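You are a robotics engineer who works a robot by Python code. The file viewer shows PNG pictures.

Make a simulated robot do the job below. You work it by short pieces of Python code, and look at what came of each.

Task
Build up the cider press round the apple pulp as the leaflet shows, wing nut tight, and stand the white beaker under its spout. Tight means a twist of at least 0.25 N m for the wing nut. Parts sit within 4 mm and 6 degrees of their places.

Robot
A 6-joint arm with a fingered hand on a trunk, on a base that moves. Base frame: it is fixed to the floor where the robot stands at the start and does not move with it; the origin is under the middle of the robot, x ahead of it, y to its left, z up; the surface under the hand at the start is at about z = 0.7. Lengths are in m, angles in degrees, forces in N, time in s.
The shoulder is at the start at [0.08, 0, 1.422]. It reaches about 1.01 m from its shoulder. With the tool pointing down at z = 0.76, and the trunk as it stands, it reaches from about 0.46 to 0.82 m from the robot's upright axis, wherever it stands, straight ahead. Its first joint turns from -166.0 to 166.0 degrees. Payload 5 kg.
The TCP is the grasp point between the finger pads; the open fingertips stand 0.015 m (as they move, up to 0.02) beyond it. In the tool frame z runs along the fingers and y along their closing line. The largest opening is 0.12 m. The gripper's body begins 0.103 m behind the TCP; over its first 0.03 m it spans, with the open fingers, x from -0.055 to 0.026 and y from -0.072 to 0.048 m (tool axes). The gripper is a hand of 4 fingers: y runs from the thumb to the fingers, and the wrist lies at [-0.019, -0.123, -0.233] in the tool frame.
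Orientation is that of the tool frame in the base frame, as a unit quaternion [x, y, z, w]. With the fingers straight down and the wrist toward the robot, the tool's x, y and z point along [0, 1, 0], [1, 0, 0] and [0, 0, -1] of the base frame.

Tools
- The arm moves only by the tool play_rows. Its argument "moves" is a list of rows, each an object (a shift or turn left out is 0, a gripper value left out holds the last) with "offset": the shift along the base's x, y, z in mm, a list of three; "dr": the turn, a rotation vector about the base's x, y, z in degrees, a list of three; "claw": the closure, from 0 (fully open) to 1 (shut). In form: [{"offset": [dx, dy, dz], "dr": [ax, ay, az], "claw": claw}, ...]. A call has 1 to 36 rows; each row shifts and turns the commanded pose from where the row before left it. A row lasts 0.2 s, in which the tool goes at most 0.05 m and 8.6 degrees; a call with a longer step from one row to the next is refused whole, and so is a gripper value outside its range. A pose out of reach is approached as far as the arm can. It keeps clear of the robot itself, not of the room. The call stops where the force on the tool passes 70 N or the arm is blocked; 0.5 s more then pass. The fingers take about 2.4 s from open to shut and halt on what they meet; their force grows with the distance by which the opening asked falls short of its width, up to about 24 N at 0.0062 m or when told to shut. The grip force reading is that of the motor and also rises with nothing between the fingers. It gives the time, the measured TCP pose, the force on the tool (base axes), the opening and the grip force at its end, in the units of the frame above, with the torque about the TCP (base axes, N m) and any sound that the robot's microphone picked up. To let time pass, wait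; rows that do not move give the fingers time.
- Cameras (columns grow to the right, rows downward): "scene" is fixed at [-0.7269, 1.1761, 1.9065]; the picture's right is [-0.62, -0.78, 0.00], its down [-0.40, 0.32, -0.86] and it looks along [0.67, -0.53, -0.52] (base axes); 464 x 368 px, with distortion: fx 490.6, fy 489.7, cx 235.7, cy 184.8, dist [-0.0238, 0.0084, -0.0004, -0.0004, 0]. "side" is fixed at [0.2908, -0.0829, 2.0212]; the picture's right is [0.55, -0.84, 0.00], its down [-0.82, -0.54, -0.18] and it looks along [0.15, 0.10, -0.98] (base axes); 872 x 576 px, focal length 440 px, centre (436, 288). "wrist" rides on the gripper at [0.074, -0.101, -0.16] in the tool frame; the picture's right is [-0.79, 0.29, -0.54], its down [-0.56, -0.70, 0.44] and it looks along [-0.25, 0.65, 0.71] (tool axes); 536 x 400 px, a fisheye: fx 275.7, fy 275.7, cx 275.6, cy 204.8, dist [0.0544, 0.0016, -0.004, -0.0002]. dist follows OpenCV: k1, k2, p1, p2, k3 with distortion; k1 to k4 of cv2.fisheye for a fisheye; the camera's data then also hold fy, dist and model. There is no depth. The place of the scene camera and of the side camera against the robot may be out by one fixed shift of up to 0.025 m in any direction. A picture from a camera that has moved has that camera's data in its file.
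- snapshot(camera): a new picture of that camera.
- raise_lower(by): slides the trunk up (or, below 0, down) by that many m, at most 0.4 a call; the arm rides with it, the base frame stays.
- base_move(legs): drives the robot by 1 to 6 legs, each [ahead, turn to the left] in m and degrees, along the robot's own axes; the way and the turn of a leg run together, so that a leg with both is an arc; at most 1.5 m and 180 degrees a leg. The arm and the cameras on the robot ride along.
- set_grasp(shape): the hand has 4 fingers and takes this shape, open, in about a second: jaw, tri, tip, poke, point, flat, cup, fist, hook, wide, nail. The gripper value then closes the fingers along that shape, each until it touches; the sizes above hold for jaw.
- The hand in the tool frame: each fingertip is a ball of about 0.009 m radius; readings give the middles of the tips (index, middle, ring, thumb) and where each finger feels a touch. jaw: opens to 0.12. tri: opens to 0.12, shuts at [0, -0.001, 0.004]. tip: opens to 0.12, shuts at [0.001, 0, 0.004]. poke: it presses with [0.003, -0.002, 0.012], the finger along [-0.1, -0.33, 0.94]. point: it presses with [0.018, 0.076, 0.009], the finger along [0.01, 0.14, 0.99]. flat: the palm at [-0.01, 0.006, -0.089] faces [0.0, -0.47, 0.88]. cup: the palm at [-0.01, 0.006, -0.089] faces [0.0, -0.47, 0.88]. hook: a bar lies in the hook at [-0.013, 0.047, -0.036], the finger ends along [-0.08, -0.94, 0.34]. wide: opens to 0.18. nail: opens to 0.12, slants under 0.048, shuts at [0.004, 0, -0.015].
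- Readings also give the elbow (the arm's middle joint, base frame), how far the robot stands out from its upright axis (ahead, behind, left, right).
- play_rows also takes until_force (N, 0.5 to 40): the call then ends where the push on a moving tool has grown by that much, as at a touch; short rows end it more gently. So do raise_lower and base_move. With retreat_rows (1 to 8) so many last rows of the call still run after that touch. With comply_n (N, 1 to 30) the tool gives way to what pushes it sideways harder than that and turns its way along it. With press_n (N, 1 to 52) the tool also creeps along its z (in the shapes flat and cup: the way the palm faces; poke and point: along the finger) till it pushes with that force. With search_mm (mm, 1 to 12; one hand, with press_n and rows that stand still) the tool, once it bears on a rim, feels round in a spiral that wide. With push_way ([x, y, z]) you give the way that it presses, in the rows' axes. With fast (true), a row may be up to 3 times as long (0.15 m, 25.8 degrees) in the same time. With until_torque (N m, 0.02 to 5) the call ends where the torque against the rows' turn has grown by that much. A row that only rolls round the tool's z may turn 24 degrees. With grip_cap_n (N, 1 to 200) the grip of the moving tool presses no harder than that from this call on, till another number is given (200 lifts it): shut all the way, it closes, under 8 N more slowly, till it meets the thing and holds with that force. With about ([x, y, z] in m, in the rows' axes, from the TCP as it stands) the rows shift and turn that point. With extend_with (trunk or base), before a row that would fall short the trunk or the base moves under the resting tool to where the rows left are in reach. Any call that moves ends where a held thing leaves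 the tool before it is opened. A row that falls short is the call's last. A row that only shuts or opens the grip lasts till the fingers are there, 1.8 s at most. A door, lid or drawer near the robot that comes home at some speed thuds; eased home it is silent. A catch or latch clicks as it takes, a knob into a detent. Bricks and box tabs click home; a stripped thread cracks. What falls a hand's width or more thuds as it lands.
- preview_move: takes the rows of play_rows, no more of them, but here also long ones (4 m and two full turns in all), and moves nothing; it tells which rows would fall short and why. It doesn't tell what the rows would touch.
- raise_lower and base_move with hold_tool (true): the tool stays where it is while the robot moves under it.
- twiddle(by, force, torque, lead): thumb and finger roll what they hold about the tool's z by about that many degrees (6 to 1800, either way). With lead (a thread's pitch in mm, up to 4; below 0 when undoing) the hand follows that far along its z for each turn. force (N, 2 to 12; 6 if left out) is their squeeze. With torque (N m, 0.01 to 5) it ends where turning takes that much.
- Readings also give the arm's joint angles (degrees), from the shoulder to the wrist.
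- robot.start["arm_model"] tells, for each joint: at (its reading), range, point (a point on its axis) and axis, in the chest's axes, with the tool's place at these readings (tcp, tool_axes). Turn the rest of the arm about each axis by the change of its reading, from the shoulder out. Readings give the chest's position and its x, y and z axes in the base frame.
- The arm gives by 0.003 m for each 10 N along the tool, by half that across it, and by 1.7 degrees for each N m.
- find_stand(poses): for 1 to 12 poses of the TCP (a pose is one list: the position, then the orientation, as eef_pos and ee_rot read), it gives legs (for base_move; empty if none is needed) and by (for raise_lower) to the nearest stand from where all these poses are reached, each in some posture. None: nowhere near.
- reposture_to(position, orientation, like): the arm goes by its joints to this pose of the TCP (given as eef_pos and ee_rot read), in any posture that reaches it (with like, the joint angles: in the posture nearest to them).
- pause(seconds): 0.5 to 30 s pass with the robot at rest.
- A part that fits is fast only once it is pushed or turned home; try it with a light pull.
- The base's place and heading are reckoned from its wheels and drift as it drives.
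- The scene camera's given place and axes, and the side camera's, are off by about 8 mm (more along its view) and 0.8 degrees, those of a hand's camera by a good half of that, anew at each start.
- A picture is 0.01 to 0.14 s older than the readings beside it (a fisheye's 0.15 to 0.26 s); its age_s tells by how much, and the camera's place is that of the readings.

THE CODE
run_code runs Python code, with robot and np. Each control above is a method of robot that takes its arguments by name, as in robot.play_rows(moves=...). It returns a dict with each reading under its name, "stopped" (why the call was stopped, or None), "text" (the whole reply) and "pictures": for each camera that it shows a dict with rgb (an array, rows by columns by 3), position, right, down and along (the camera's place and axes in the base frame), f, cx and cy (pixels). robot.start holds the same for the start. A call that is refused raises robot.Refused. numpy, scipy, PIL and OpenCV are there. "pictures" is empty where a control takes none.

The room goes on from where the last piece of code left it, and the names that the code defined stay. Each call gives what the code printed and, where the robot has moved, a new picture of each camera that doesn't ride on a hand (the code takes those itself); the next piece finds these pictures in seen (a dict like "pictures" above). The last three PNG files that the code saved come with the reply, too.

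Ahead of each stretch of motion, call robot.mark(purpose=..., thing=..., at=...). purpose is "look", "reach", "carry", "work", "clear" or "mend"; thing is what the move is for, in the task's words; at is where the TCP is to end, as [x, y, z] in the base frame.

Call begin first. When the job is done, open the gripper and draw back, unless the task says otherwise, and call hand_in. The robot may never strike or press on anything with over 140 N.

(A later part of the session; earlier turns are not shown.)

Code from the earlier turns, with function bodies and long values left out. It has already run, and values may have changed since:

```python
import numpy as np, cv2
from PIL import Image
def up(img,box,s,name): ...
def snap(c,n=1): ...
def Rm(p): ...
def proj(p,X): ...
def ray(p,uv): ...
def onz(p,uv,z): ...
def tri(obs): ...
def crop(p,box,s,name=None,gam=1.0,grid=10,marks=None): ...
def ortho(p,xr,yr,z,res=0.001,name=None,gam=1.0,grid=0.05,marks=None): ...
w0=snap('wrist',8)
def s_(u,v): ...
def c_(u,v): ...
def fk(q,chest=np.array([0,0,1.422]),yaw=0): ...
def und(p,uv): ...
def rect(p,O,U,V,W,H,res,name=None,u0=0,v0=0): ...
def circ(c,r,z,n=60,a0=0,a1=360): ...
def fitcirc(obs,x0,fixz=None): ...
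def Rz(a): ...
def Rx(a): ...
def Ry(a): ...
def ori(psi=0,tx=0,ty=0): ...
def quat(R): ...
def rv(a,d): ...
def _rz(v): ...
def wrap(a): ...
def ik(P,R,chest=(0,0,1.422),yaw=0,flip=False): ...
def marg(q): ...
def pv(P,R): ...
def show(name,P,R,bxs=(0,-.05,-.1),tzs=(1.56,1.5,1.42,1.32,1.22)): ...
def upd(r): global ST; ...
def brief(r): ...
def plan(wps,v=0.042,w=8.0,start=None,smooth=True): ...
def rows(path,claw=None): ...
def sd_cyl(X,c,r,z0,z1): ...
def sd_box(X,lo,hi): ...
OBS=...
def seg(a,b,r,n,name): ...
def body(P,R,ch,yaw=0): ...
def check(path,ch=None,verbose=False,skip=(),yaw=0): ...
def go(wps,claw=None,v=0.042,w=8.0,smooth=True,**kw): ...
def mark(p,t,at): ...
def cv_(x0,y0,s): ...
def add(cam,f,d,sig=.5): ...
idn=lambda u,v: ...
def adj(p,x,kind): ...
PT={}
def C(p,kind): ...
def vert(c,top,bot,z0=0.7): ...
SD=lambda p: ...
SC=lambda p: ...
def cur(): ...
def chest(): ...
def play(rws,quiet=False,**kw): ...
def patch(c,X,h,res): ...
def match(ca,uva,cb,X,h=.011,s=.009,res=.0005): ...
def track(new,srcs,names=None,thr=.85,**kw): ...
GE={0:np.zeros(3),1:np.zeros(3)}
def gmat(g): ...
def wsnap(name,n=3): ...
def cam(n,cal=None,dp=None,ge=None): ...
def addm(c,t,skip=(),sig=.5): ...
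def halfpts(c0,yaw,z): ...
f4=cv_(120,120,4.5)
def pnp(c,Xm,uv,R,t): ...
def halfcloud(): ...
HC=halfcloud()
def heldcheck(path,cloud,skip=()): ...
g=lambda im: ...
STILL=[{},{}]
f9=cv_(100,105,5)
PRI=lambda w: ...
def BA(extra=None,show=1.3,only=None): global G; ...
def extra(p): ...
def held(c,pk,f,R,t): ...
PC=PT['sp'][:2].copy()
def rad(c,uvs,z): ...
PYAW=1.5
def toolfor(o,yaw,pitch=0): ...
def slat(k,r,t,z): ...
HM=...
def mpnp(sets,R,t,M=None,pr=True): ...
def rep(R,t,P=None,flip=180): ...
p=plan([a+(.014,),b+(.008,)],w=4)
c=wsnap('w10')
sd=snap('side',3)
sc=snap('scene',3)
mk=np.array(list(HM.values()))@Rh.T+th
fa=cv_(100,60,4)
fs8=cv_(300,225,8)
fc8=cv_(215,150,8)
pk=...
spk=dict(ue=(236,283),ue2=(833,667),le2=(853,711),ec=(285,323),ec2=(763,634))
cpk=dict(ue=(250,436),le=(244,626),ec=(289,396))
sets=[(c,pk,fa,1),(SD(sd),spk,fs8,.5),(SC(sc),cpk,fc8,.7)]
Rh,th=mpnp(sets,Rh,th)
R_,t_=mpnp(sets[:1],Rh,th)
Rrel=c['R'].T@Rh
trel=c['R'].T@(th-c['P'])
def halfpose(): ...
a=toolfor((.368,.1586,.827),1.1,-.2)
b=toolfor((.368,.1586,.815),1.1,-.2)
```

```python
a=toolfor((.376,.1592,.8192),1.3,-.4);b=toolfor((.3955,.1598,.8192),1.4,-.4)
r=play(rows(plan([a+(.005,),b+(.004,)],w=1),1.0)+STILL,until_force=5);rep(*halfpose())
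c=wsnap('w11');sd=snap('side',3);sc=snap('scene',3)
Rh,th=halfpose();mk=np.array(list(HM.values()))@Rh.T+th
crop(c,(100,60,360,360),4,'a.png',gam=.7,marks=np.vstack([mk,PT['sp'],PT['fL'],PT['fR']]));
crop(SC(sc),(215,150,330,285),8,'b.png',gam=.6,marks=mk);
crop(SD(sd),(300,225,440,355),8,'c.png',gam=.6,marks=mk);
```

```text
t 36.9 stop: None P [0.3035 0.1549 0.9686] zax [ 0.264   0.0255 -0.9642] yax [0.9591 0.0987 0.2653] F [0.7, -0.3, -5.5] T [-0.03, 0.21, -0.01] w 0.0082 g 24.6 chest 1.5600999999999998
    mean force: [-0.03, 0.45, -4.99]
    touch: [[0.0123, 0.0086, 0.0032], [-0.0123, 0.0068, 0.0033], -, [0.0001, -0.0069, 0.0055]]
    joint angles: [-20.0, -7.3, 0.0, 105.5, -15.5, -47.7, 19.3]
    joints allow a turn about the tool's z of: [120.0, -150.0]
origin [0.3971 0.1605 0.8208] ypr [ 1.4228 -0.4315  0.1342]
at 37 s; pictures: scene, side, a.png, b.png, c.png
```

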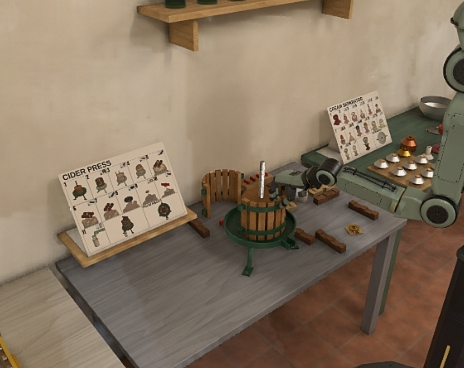

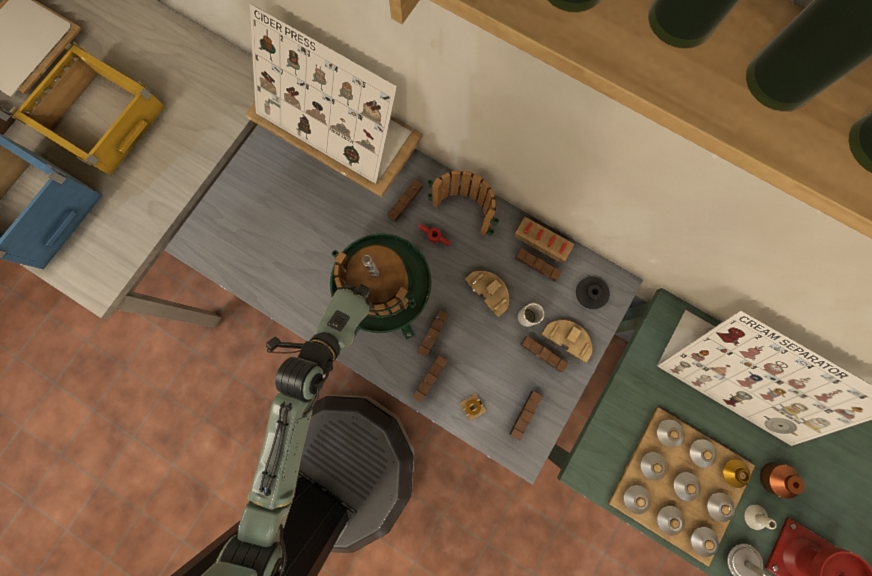

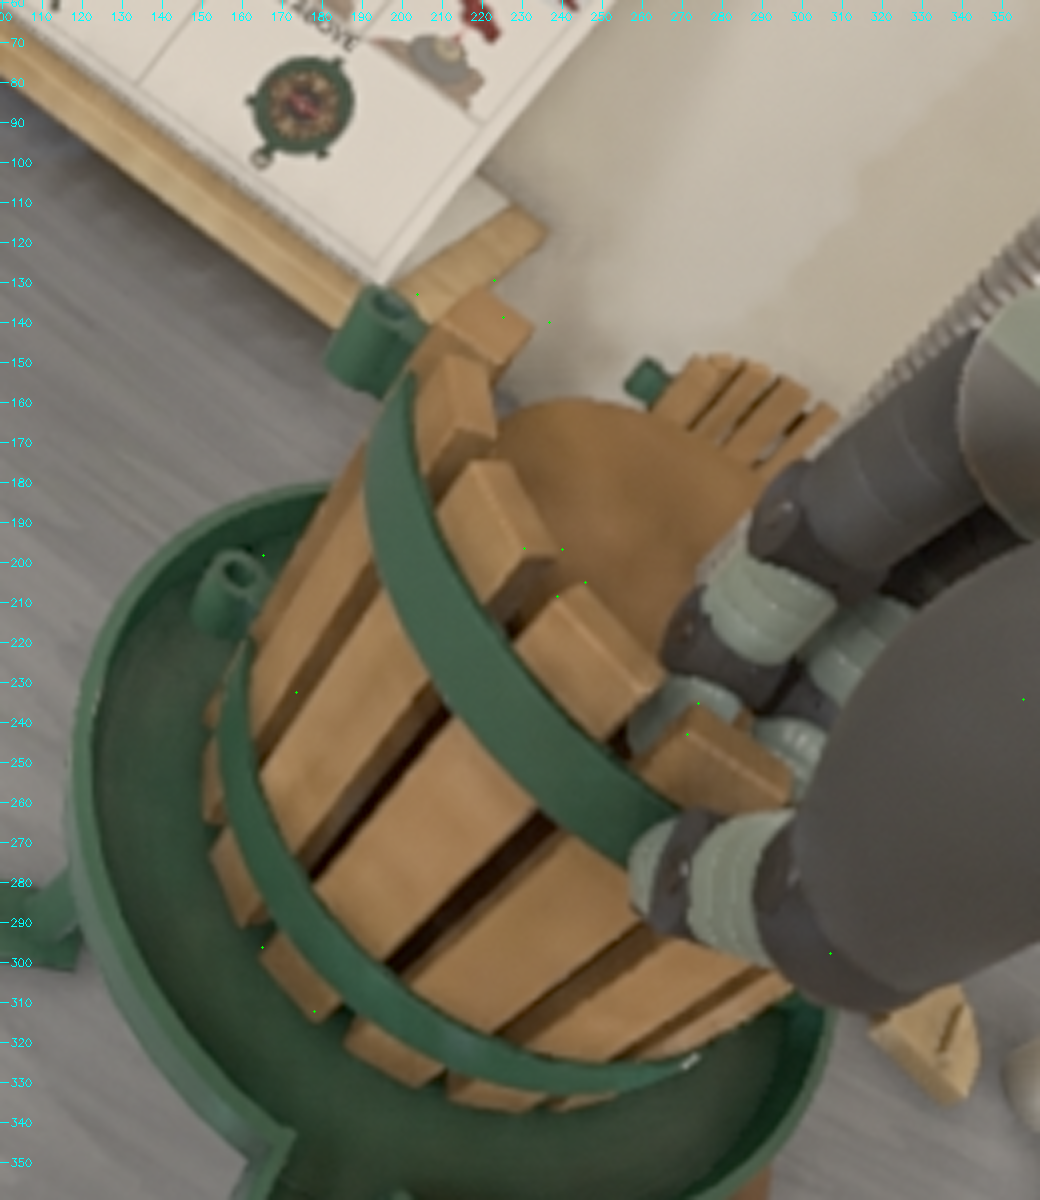

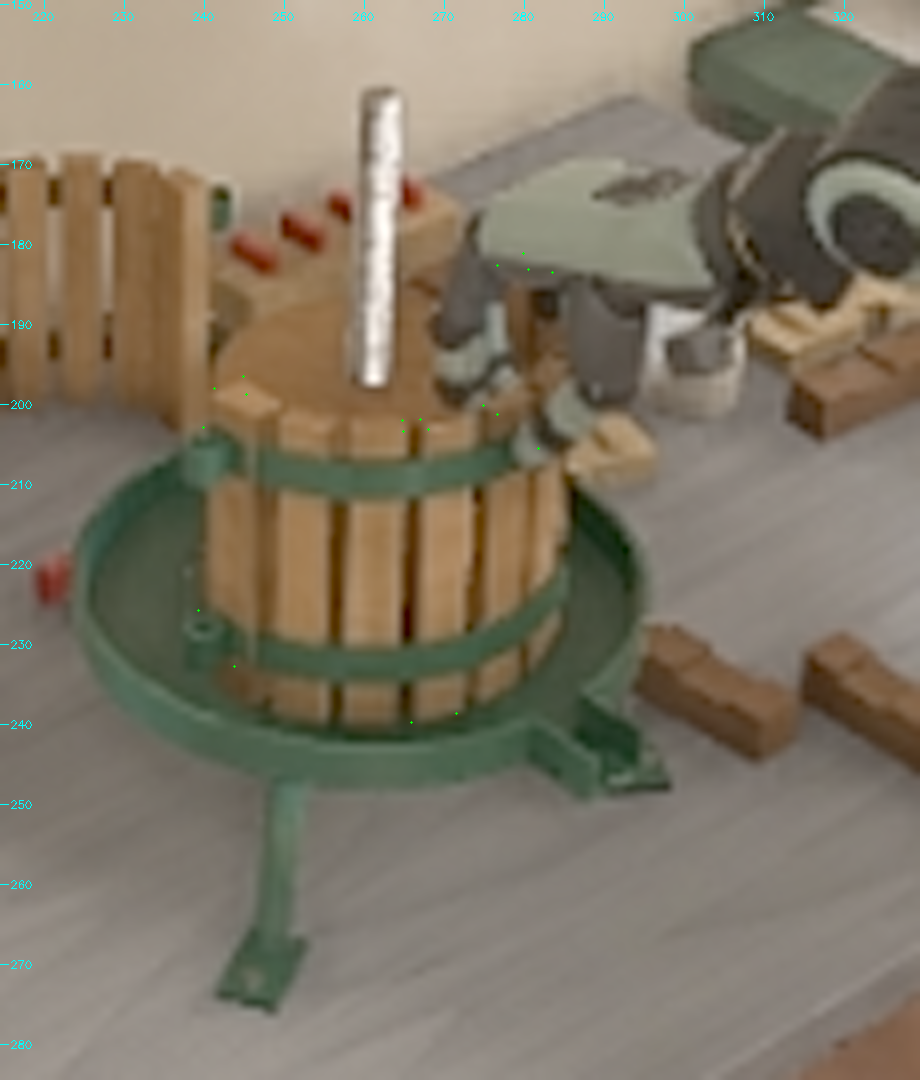

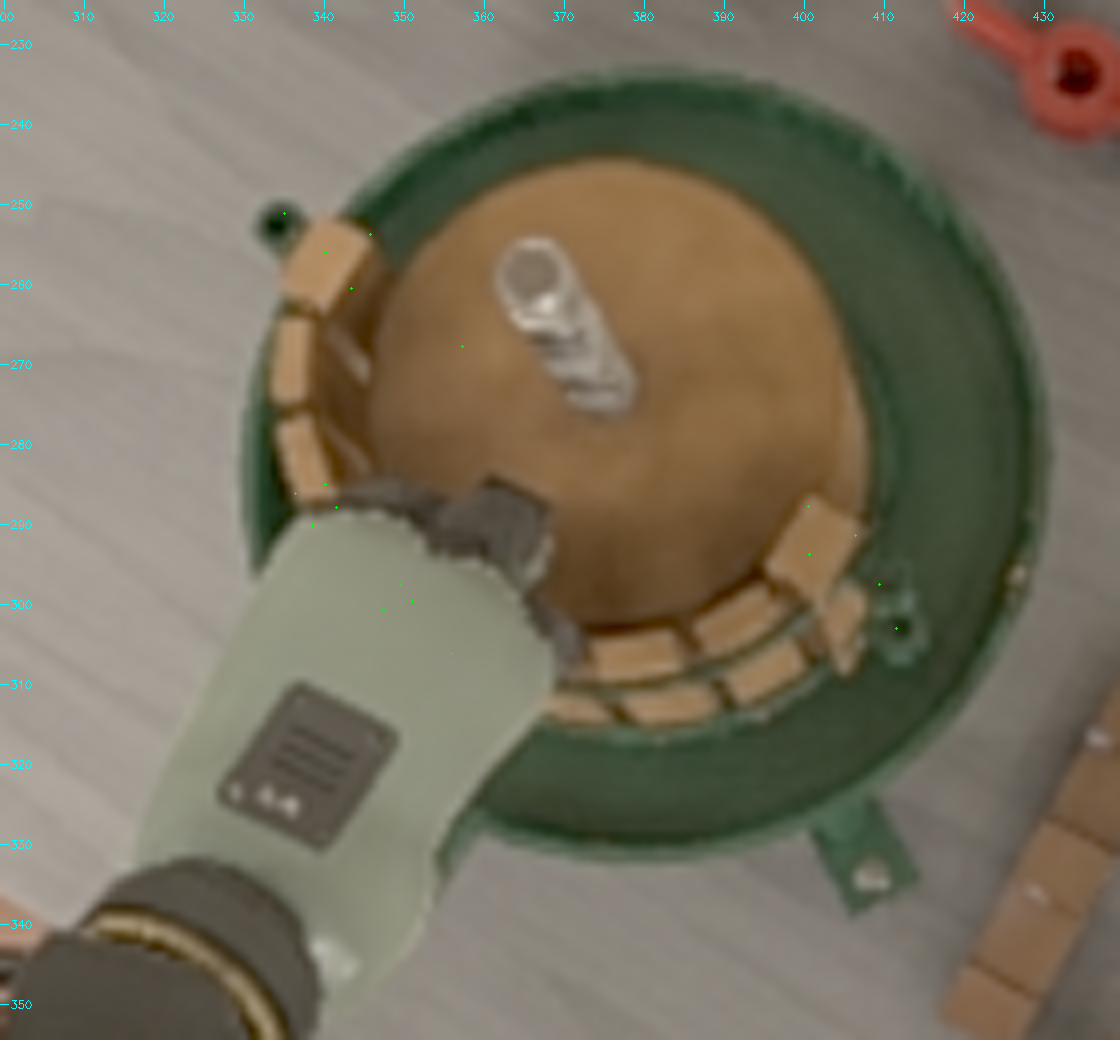

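```python
pk={'ue':(390,305),'le':(238,571),'ef':(476,286),'er':(534,329),'s2i':(557,555),'s2o':(521,560),'s3i':(584,585),'s3o':(554,602),'s4i':(702,704),'s4o':(686,731),'bo1':(316,1024),'bo2':(257,958)}
spk=dict(ue=(277,223),le2=(901,627),ec=(325,261),ec2=(812,547))
cpk=dict(ue=(208,440),le=(203,629),ec=(246,400))
sets=[(c,pk,fa,1),(SD(sd),spk,fs8,.5),(SC(sc),cpk,fc8,.7)]
R_,t_=mpnp(sets,Rh,th);rep(R_,t_,c['P'])
R_,t_=mpnp(sets[1:],Rh,th);rep(R_,t_,c['P'])
R_,t_=mpnp(sets[:1],Rh,th);rep(R_,t_,c['P'])
print(c['P'],cur()[0])
```

```text
res [ 2.1 -0.3  2.  -0.3 -0.1  0.7 -0.6  0.2  0.  -0.  -0.  -1.2 -0.6  0.6  0.4  0.2 -1.1  0.2  0.9  1.2 -0.9  0.7  0.3  1.6 -0.1 -0.5 -1.4 -0.9 -1.5 -1.  -0.1
 -1.3 -0.8 -0.2  0.2 -0.9 -0.   0.7]
origin [0.3937 0.1619 0.8176] ypr [ 3.3129  1.1534 -0.1883] [0.0935 0.0022 0.1491]
res [ 0.8  0.2 -0.5 -0.2 -0.7 -0.2  0.2 -0.1 -0.4 -0.   0.4 -0.9  0.4  0.9]
origin [0.3945 0.1602 0.8171] ypr [ 3.0419  0.6487 -0.4033] [0.0929 0.0015 0.1505]
res [ 1.3 -0.4  1.2 -0.7 -1.   0.5 -1.5 -0.1  0.1 -0.   0.2 -1.1 -0.5  0.6  0.7  0.2 -1.1 -0.3  1.   0.8 -0.7 -0.3  0.3  0.9]
origin [0.3955 0.1635 0.8166] ypr [4.1801 1.1517 0.045 ] [0.0954 0.0017 0.1501]
[0.3035 0.1549 0.9686] [0.3035 0.1549 0.9686]
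at 37 s; pictures: none, as the robot has not moved
```

```python
Rh,th=halfpose()
a=toolfor(th+[.0005,-.0008,-.0003],1.42-1.9,-.9);b=toolfor(th+[.0005,-.0008,-.0055],1.42-1.9,-.9)
r=play(rows(plan([a+(.002,),b+(.002,)],w=1,smooth=False),1.0)+STILL);rep(*halfpose())
```

```text
t 38.4 stop: None P [0.3007 0.1576 0.9666] zax [ 0.2782  0.0166 -0.9604] yax [0.9577 0.0713 0.2787] F [-2.1, -2.2, 4.1] T [-0.04, 0.2, -0.02] w 0.0084 g 24.1 chest 1.5590999999999997
    mean force: [-2.08, -1.54, 4.21]
    touch: [[0.0119, 0.0077, 0.0031], [-0.0134, 0.0067, 0.0031], -, [-0.0003, -0.0076, 0.0051]]
    joint angles: [-21.5, -7.6, 0.0, 104.8, -19.1, -46.9, 23.7]
    joints allow a turn about the tool's z of: [120.0, -160.0]
origin [0.3965 0.1602 0.8201] ypr [-0.2284 -1.2392  0.0608]
at 38 s; pictures: scene, side
```

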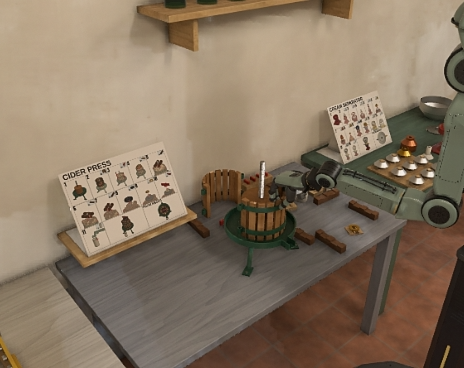

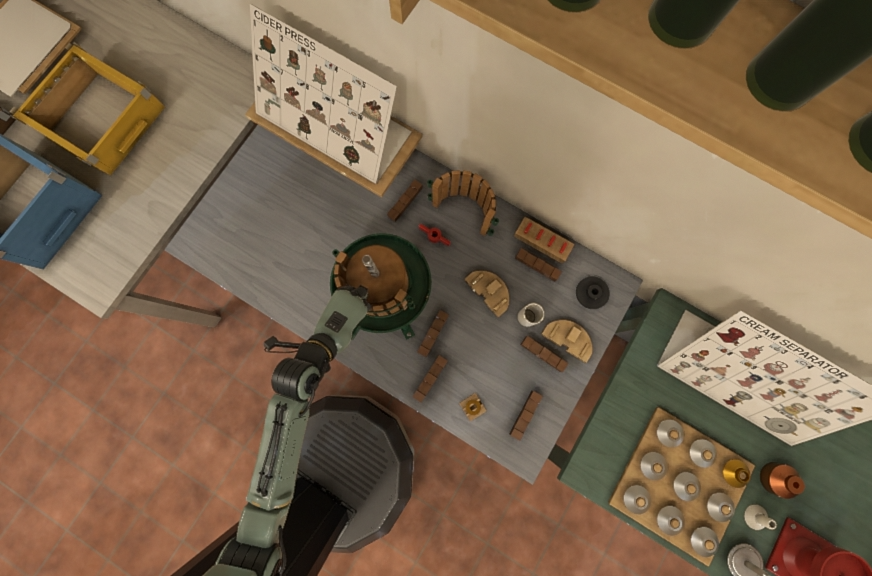

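```python
mark('clear','basket half',(.30,.15,1.03))
P,R=cur()
p=plan([(P+[-.003,0,.045],R,.02),((.30,.11,1.05),ori(5,-8))]);check(p)
r=play([{'claw':.70}]+rows(p,.70)+STILL)
c=wsnap('w12');sd=snap('side',3);sc=snap('scene',3)
mk=np.array(list(HM.values()))@Rz(181.5).T+[.395,.1598,.817]
crop(c,(60,60,400,400),3.4,'a.png',gam=.7,marks=np.vstack([mk,PT['sp'],PT['fL'],PT['fR']]));
crop(SC(sc),(215,150,330,285),8,'b.png',gam=.6,marks=mk);
crop(SD(sd),(300,225,440,355),8,'c.png',gam=.6,marks=mk);
```

```text
rows 6 joint margin (np.float64(28.4), 6, array([-12.,  -3.,   0., 119.,  -5., -71.,   7.])) elbow (np.float64(0.067), np.float64(-0.005), 2) {}
t 42.4 stop: None P [0.3034 0.1101 1.0455] zax [ 0.1352  0.0108 -0.9908] yax [0.9875 0.0809 0.1356] F [-0.6, 0.5, 0.5] T [-0.02, -0.01, -0.01] w 0.0379 g 0.1 chest 1.5604999999999998
    mean force: [-0.28, 0.08, -0.01]
    joint angles: [-12.4, -3.0, 0.0, 117.8, -5.9, -70.3, 7.5]
    joints allow a turn about the tool's z of: [90.0, -110.0]
at 42 s; pictures: scene, side, a.png, b.png, c.png
```

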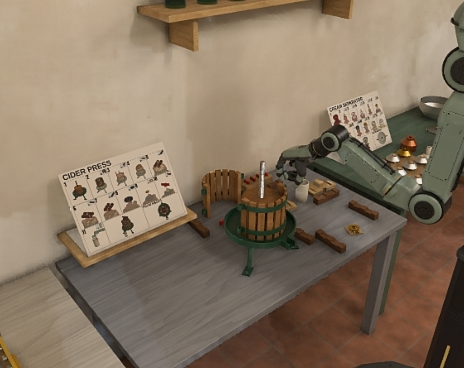

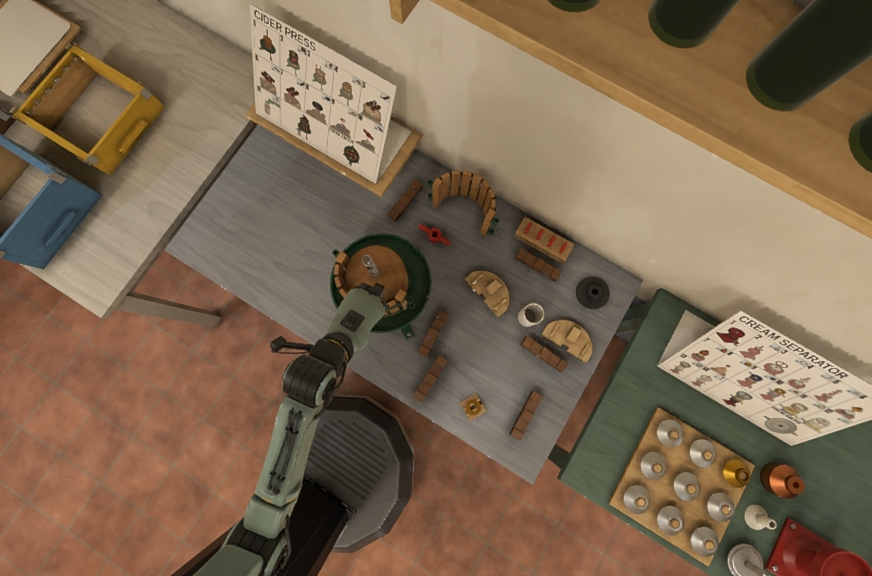

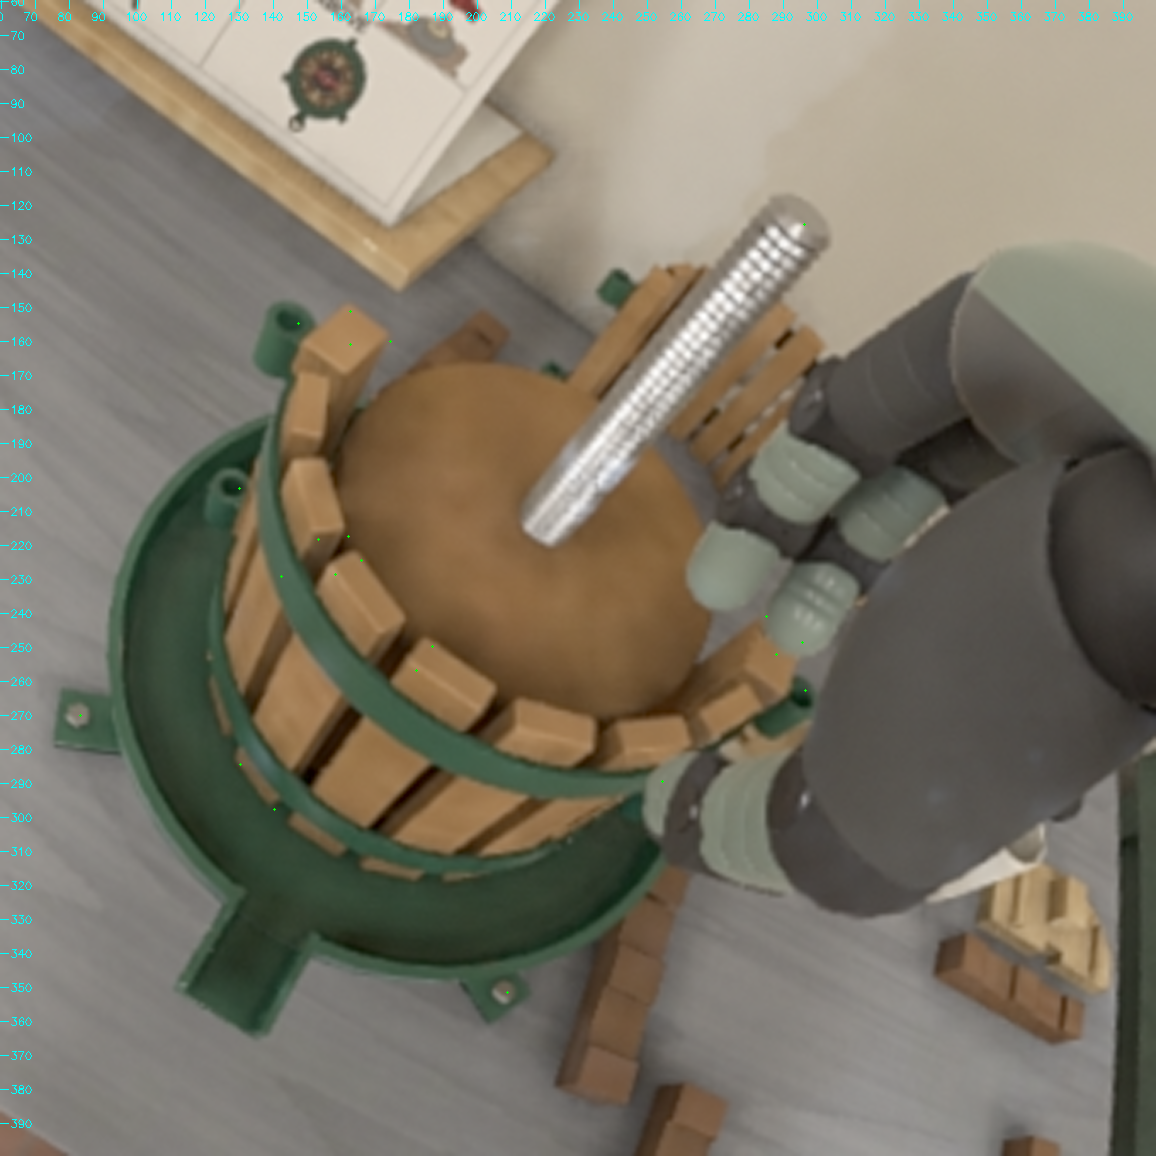

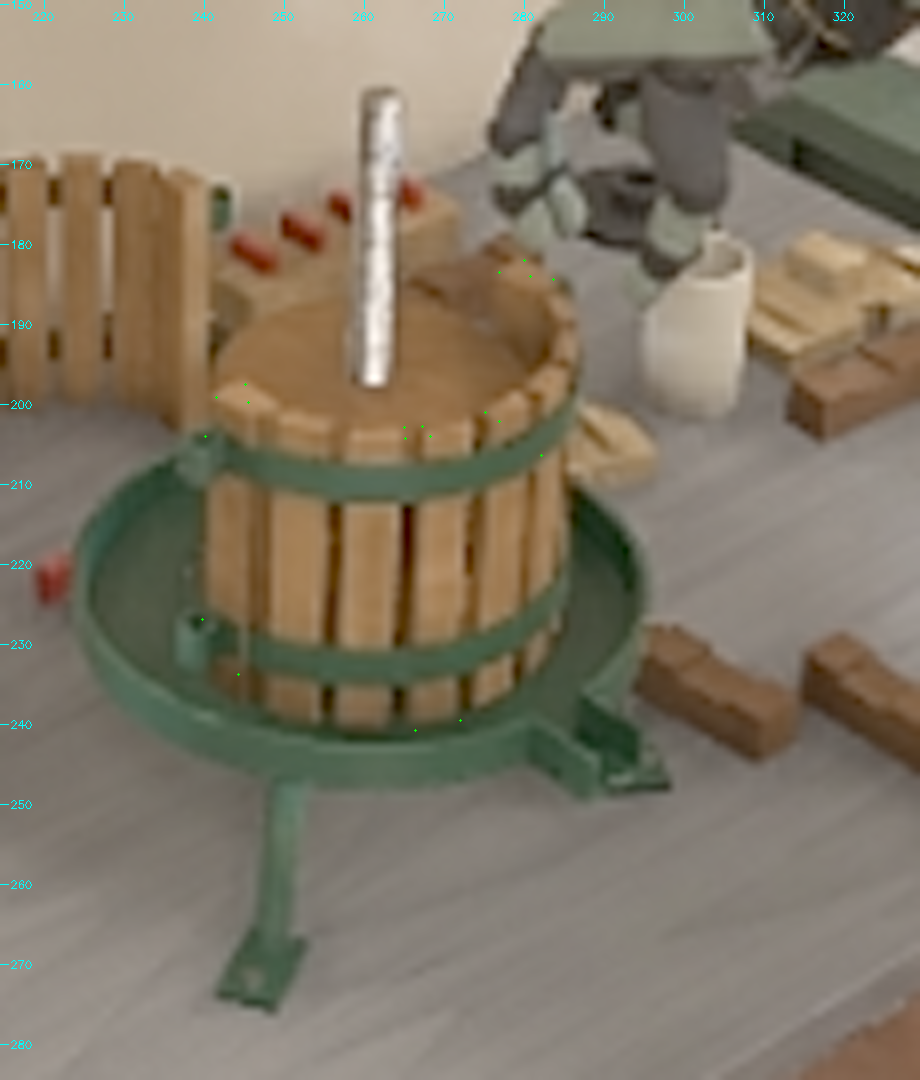

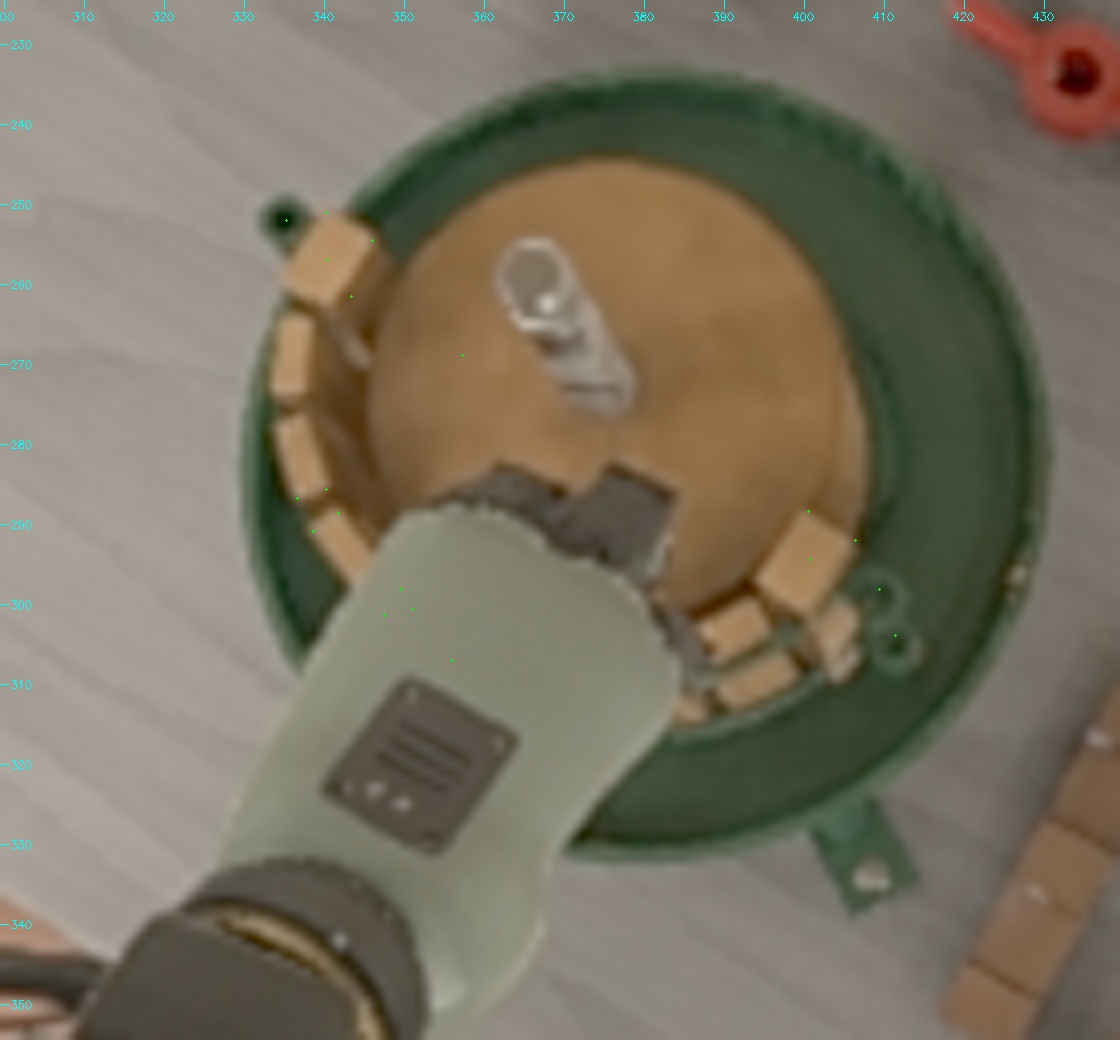

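```python
fw=cv_(60,60,3.4)
add('w12',fw,dict(sp=(799,219),spb=(547,522),fL=(77,715),fR=(504,992),BUL=(289,320),BLL=(232,486),BUR=(803,692),lBR=(391,225),aUL=(621,277)),.6)
add('side',fs8,dict(BUL=(285,218),BUR=(875,594),BLR=(895,644)),.4)
add('scene',fc8,dict(BUL=(203,437),BLL=(199,622)),.6)
extra1=extra
def extra(p): return extra1(p)+[(p['BUL'][2]-p['BUR'][2])/.0005]+list((p['BUL']-p['BLL'])[:2]/.0005)
BA(extra,only=['w12','side','scene'])
for n in ('aUL','aUR','sp','spb','fL','fR','BUL','BUR','BLL','p1','p2','p3','p4','rFL','rFR','rNL','rNR'): print(n,PT[n])
a=crop(cam('w1'),(155,175,250,245),12,'a.png',gam=.8)
a=crop(cam('w2'),(0,230,50,375),7,None,gam=.8)
b=crop(cam('w8'),(170,60,245,115),12,None,gam=.8);d=crop(cam('w7'),(150,115,200,145),12,None,gam=.8)
im=np.zeros((1030,1260,3),np.uint8);im[:a.shape[0],:350]=a;im[:660,360:]=b;im[665:665+360,360:960]=d;Image.fromarray(im).save('b.png')
crop(w0,(20,60,50,90),25,'c.png');
```

```text
scene rms 0.33   []
side rms 0.30   [('kNR', [1.5, -0.4])]
w12 rms 0.24 [ 0.2 -0.4 -0.1] [-0.01 -0.03 -0.05] []
wrist [-0.8 -1.3 -3.8] [0.13 0.59 0.34] +- [0.8 0.9 1.3] [0.1  0.08 0.17]
side [ -3.4  -1.1 -13.1] [-0.35 -0.08  0.38] +- [3.9 3.  2.9] [0.12 0.16 0.18]
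scene [-10.    6.7  -1.7] [-0.57  0.12  0.24] +- [6.5 5.9 5.8] [0.15 0.17 0.19]
epoch 1 [1.6 1.4] -0.19
epoch 2 [-2.2  4.7] -0.32
aUL [0.7047 0.2062 0.8473]
aUR [ 0.7116 -0.0084  0.8475]
sp [0.3949 0.1597 1.096 ]
spb [0.3948 0.1593 0.9509]
fL [0.3169 0.2875 0.7086]
fR [0.3239 0.0282 0.7085]
BUL [0.3829 0.2682 0.9653]
BUR [0.3872 0.0523 0.9655]
BLL [0.3829 0.2682 0.8656]
p1 [ 0.7816 -0.0934  0.7486]
p2 [ 0.7833 -0.1327  0.7483]
p3 [ 0.7853 -0.1726  0.7481]
p4 [ 0.7884 -0.2127  0.7466]
rFL [ 0.8126 -0.0677  0.7338]
rFR [ 0.8189 -0.2368  0.736 ]
rNL [ 0.7545 -0.0703  0.7319]
rNR [ 0.7609 -0.2392  0.7362]
at 42 s; pictures: a.png, b.png, c.png
```

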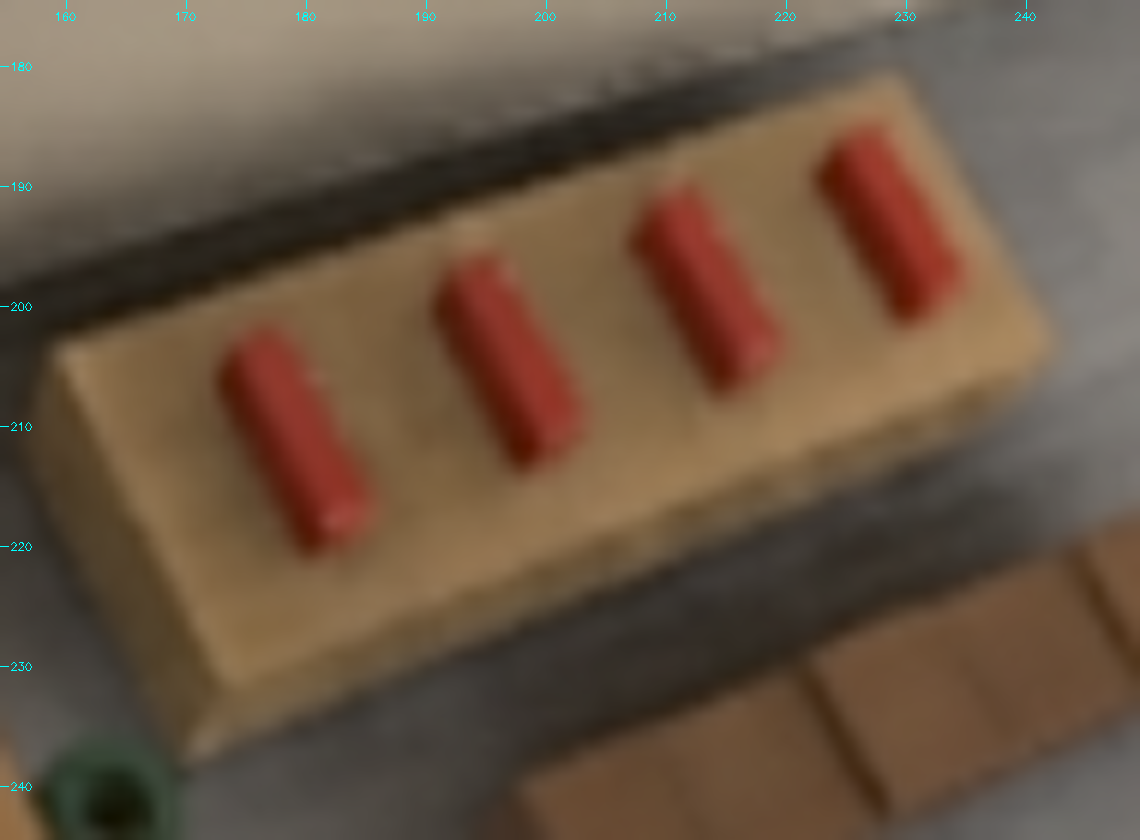

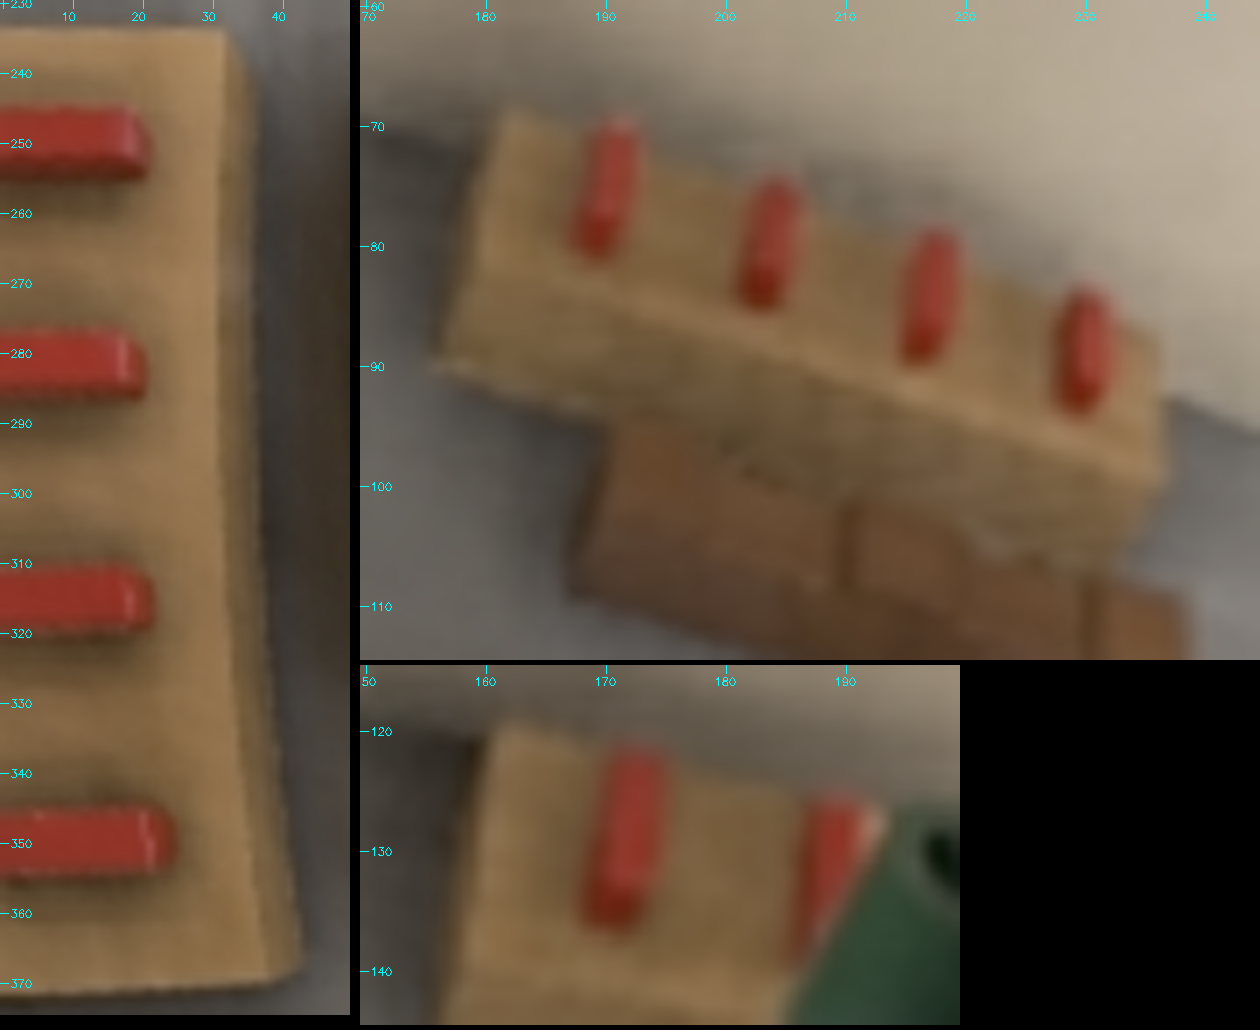

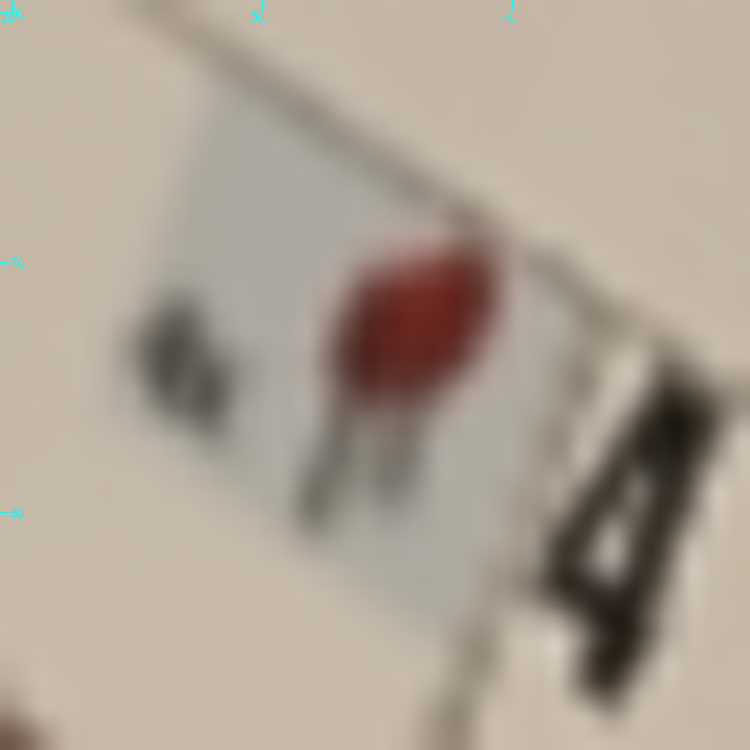

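```python
def intool(n,uv,x):
    c=cam(n); d=c['R'].T@ray(c,uv)[0]; o=c['R'].T@(c['position']-c['P']); return o+d*(x-o[0])/d[0]
print('w0 PIP',intool('w0',cv_(220,120,5)(430,258),.019),'DIP',intool('w0',cv_(220,120,5)(345,330),.018))
print('w4 PIP',intool('w4',f4(832,212),.022),'DIP',intool('w4',f4(737,325),.021))
print('w12 PIP',intool('w12',fw(812,398),.022),'DIP',intool('w12',fw(738,490),.021))
print('w9 PIP',intool('w9',f9(968,420),.022),'DIP',intool('w9',f9(850,570),.021))
print('brk',PT['brk'],onz(cam('scene'),(168.3,41.3),PT['brk'][2]),onz(cam('scene'),(192.7,50.7),PT['brk'][2]))
# wall plane from stain texture seen in two wrist views and the side view
def wallimg(c,x0,y=(-.45,.25),z=(.9,1.15),res=.002):
    n=Rz(1.7); return rect(c,np.array([x0,0,0])+n@[0,y[1],z[1]],n@[0,-1,0],np.array([0,0,-1.]),y[1]-y[0],z[1]-z[0],res).astype(np.float32)
hp=lambda a:(lambda g:cv2.GaussianBlur(g,(0,0),1.5)-cv2.GaussianBlur(g,(0,0),8))(a[...,2]/(a[...,0]+1))
for x0 in np.arange(.82,.885,.005):
    a=hp(wallimg(cam('w0'),x0,(0,.25),(.95,1.2)));b=hp(wallimg(SD(sd),x0,(0,.25),(.95,1.2)));d=hp(wallimg(cam('w1'),x0,(-.3,.1),(.85,1.05)));e=hp(wallimg(cam('w7'),x0,(-.3,.1),(.85,1.05)));
    print(round(x0,3),np.corrcoef(a.ravel(),b.ravel())[0,1].round(2),np.corrcoef(d[:60].ravel(),e[:60].ravel())[0,1].round(2))
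crop(SC(sc),(260,130,345,195),14,'a.png',gam=.7,marks=np.array([[.011,y,z] for y in(.0,.025,.05,.075) for z in(0,-.05,-.1)])@cur()[1].T+cur()[0]);
```

```text
w0 PIP [ 0.019   0.0574 -0.0373] DIP [ 0.018   0.0611 -0.0113]
w4 PIP [ 0.022   0.0526 -0.0416] DIP [ 0.021   0.0441 -0.0163]
w12 PIP [ 0.022   0.0526 -0.0323] DIP [ 0.021   0.0408 -0.0062]
w9 PIP [ 0.022   0.0329 -0.0386] DIP [ 0.021   0.0195 -0.0131]
brk [0.6754 0.2298 1.4373] [[0.8353 0.2498 1.4373]] [[0.6779 0.2484 1.4373]]
0.82 -0.1 0.04
0.825 -0.12 0.04
0.83 -0.07 0.03
0.835 0.0 0.02
0.84 0.03 0.01
0.845 0.02 -0.01
0.85 -0.02 -0.02
0.855 -0.02 -0.04
0.86 0.01 -0.03
0.865 0.05 -0.02
0.87 0.04 -0.01
0.875 0.03 -0.0
0.88 0.04 0.01
0.885 0.05 0.03
at 42 s; pictures: a.png
```

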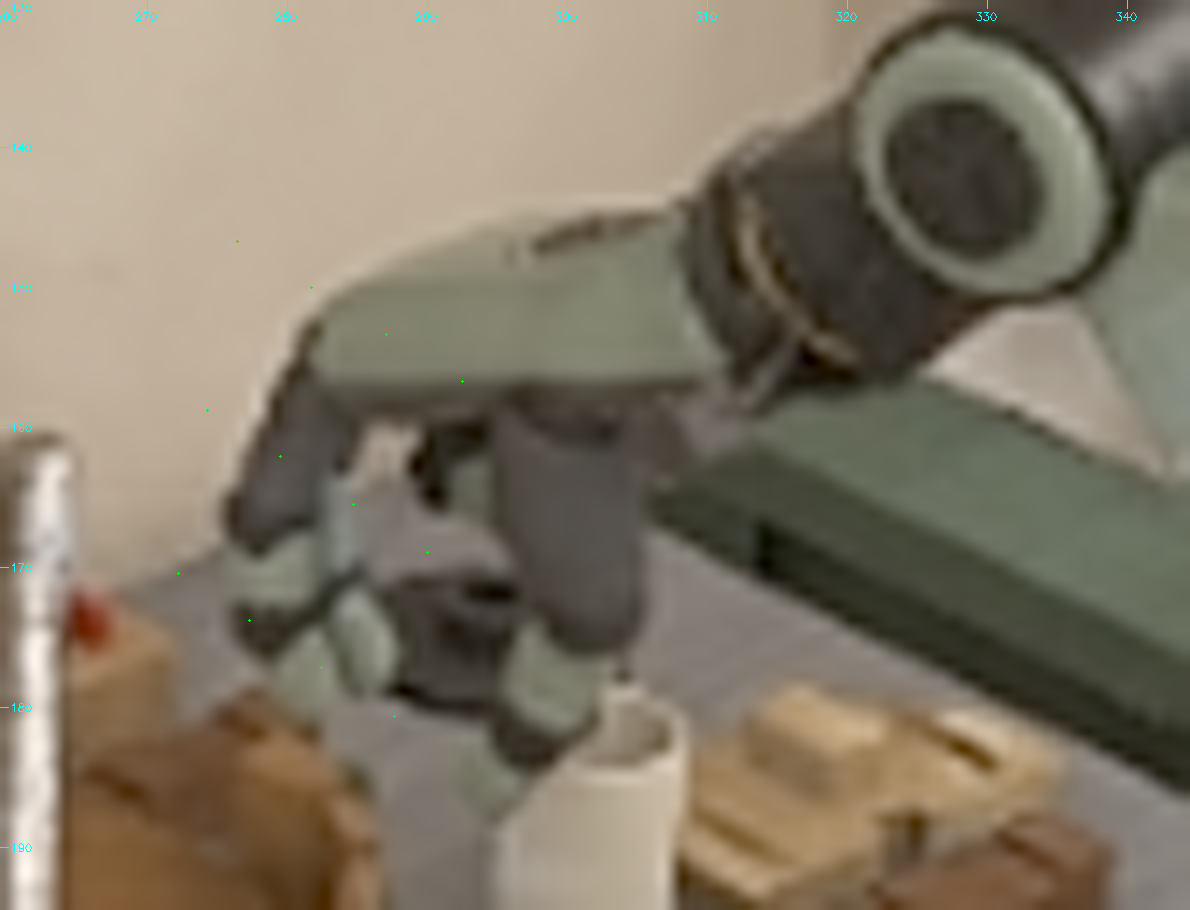

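```python
OBS['wall']=lambda X:(0.843-0.03*X[:,1])-X[:,0]
OBS['basket']=lambda X:sd_cyl(X,PC,.097,.8,.978)
OBS['spindle']=lambda X:sd_cyl(X,PC,.009,.9,1.097)
def ok(P,R,ch,skip=('wall','A','table'),mm=4,clr=.015):
    q,S=body(np.array(P),R,np.array(ch))
    if q is None or marg(q)<mm or q[3]<22: return False
    e=fk(q,np.zeros(3))[2][3]
    if e[0]<0.0 and abs(e[1])<.14: return False
    S=[s for s in S if s[2] in('upper','fore','wrist')]
    X=np.array([s[0] for s in S]);r=np.array([s[1] for s in S])
    return all((f(X)-r).min()>clr for n,f in OBS.items() if n not in skip)
def rng(P,R,bx): 
    z=[t for t in np.arange(1.0,1.565,.02) if ok(P,R,(bx,0,t))]; return '%.2f-%.2f'%(z[0],z[-1]) if z else '   --    '
tests={'A pick':((.787,.1,.848),ori(2,-5)),'p1 R':((.782,-.093,.748),ori(2,0,28)),'p2 R':((.783,-.133,.748),ori(2,0,28)),'p3 L':((.785,-.173,.748),ori(2,0,-45)),'p4 L':((.788,-.213,.748),ori(2,0,-45)),
'R low':((.398,.052,.875),ori(2,0,28)),'R low hi':((.398,.04,.92),ori(2,0,28)),'R up':((.398,.052,1.02),ori(2,0,28)),'L low':((.392,.268,.875),ori(2,0,-45)),'L up':((.392,.268,1.02),ori(2,0,-45)),
'L pass back':((.47,.16,1.05),ori(2,0,-45)),'L pass front':((.30,.16,1.05),ori(2,0,-45)),'L pass over':((.395,.16,1.16),ori(2,0,-45)),
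'plate':((.731,-.36,.722),ori(-25)),'top':((.395,.16,1.13),ori(25)),'blk3':((.395,.19,1.08),ori(91.5)),'blk3r':((.395,.13,1.08),ori(91.5)),'blk2':((.365,.16,1.05),ori(1.5)),'wash':((.252,-.239,.72),ori(-100)),'K1':((.71,-.18,.72),ori(2))}
print('bx',[0,-.03,-.05,-.07,-.1])
for n,(P,R) in tests.items(): print('%-13s'%n,[rng(P,R,b) for b in(0,-.03,-.05,-.07,-.1)])
```

```text
bx [0, -0.03, -0.05, -0.07, -0.1]
A pick        ['1.42-1.54', '1.40-1.50', '1.38-1.48', '1.36-1.44', '1.32-1.40']
p1 R          ['1.04-1.34', '1.00-1.30', '1.00-1.26', '1.00-1.22', '1.00-1.14']
p2 R          ['1.06-1.32', '1.02-1.26', '1.00-1.24', '1.00-1.18', '1.00-1.08']
p3 L          ['1.26-1.40', '1.24-1.36', '1.22-1.32', '1.20-1.30', '1.16-1.24']
p4 L          ['1.22-1.38', '1.18-1.34', '1.16-1.32', '1.14-1.28', '1.10-1.22']
R low         ['   --    ', '1.28-1.36', '1.26-1.56', '1.22-1.56', '1.20-1.56']
R low hi      ['1.36-1.36', '1.32-1.42', '1.30-1.56', '1.26-1.56', '1.26-1.56']
R up          ['   --    ', '1.44-1.50', '1.40-1.56', '1.38-1.56', '1.36-1.56']
L low         ['1.42-1.56', '1.38-1.56', '1.36-1.56', '1.34-1.56', '1.30-1.56']
L up          ['1.56-1.56', '1.54-1.56', '1.50-1.56', '1.48-1.56', '1.44-1.56']
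L pass back   ['1.46-1.56', '1.42-1.56', '1.40-1.56', '1.38-1.56', '1.34-1.56']
L pass front  ['   --    ', '   --    ', '   --    ', '   --    ', '1.54-1.56']
L pass over   ['   --    ', '   --    ', '   --    ', '1.56-1.56', '1.54-1.56']
plate         ['1.02-1.36', '1.00-1.32', '1.00-1.28', '1.00-1.24', '1.00-1.18']
top           ['   --    ', '1.56-1.56', '1.52-1.56', '1.50-1.56', '1.50-1.56']
blk3          ['   --    ', '   --    ', '   --    ', '1.56-1.56', '1.56-1.56']
blk3r         ['   --    ', '   --    ', '   --    ', '   --    ', '   --    ']
blk2          ['1.52-1.54', '1.50-1.56', '1.48-1.56', '1.46-1.56', '1.44-1.56']
wash          ['1.52-1.56', '1.18-1.56', '1.18-1.56', '1.20-1.56', '1.20-1.56']
K1            ['1.00-1.46', '1.00-1.42', '1.00-1.40', '1.00-1.38', '1.00-1.32']
at 42 s; pictures: none, as the robot has not moved
```

```python
mark('reach','basket half',(.787,.101,.848))
p=plan([((.35,.055,1.05),ori(2,-5)),((.50,.06,1.05),ori(2,-5))]);check(p)
e=p[-1]
for dx in(.05,.1,.2): check([(e[0]+[dx,0,0],e[1])],chest()+[dx,0,0])
check([(e[0]+[.2,0,-.12],e[1])],chest()+[.2,0,-.12])
r=play(rows(p,.75))
r=upd(robot.base_move(legs=[[0.195,0]]));brief(r);print(r['robot x, y, heading'],r['chest position'])
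epoch=3;GE[3]=GE[2].copy()
r=upd(robot.raise_lower(by=-0.12));brief(r)
c=wsnap('w13');sd=snap('side',3);sc=snap('scene',3)
crop(c,(0,0,536,400),2.4,'a.png',gam=.7,grid=20,marks=list(PT.values()));
```

```text
rows 8 joint margin (np.float64(29.5), 0, array([-12.,  -3.,   0., 118.,  -6., -70.,   8.])) elbow (np.float64(0.099), np.float64(0.004), 0) {}
rows 0 joint margin (np.float64(49.7), 0, array([ -3.,  25.,   0.,  82.,  -1., -65.,   1.])) elbow (np.float64(0.286), np.float64(0.012), 0) {}
rows 0 joint margin (np.float64(49.7), 0, array([ -3.,  25.,   0.,  82.,  -1., -65.,   1.])) elbow (np.float64(0.286), np.float64(0.012), 0) {}
rows 0 joint margin (np.float64(49.7), 0, array([ -3.,  25.,   0.,  82.,  -1., -65.,   1.])) elbow (np.float64(0.286), np.float64(0.012), 0) {}
rows 0 joint margin (np.float64(49.7), 0, array([ -3.,  25.,   0.,  82.,  -1., -65.,   1.])) elbow (np.float64(0.286), np.float64(0.012), 0) {}
t 44.5 stop: None P [0.4961 0.0587 1.0496] zax [ 0.0874  0.0072 -0.9961] yax [0.9953 0.0407 0.0877] F [0.1, -0.2, 0.9] T [-0.03, -0.04, -0.04] w 0.0288 g 0.1 chest 1.5605
    joint angles: [-2.9, 24.3, 0.0, 83.4, -0.3, -65.6, 0.7]
    joints allow a turn about the tool's z of: [100.0, -90.0]
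t 46.7 stop: None P [0.6906 0.0567 1.0494] zax [ 0.0861  0.0028 -0.9963] yax [0.9956 0.0381 0.0862] F [0.3, -0.4, 0.5] T [-0.01, -0.01, 0.02] w 0.0288 g 0.0 chest 1.5594
    joint angles: [-3.0, 24.5, 0.0, 83.2, -0.4, -65.8, 0.7]
[-0.0689, 0.0009, 0.2] [-0.0675, -0.0002, 1.5594]
t 48.7 stop: None P [0.6922 0.0554 0.9303] zax [ 0.0861  0.0028 -0.9963] yax [0.9956 0.0381 0.0862] F [-0.1, 0.3, -0.1] T [0.01, 0.01, 0.0] w 0.0288 g 0.1 chest 1.4411
    joint angles: [-3.0, 24.5, 0.0, 83.1, -0.4, -65.8, 0.8]
at 49 s; pictures: scene, side, a.png
```

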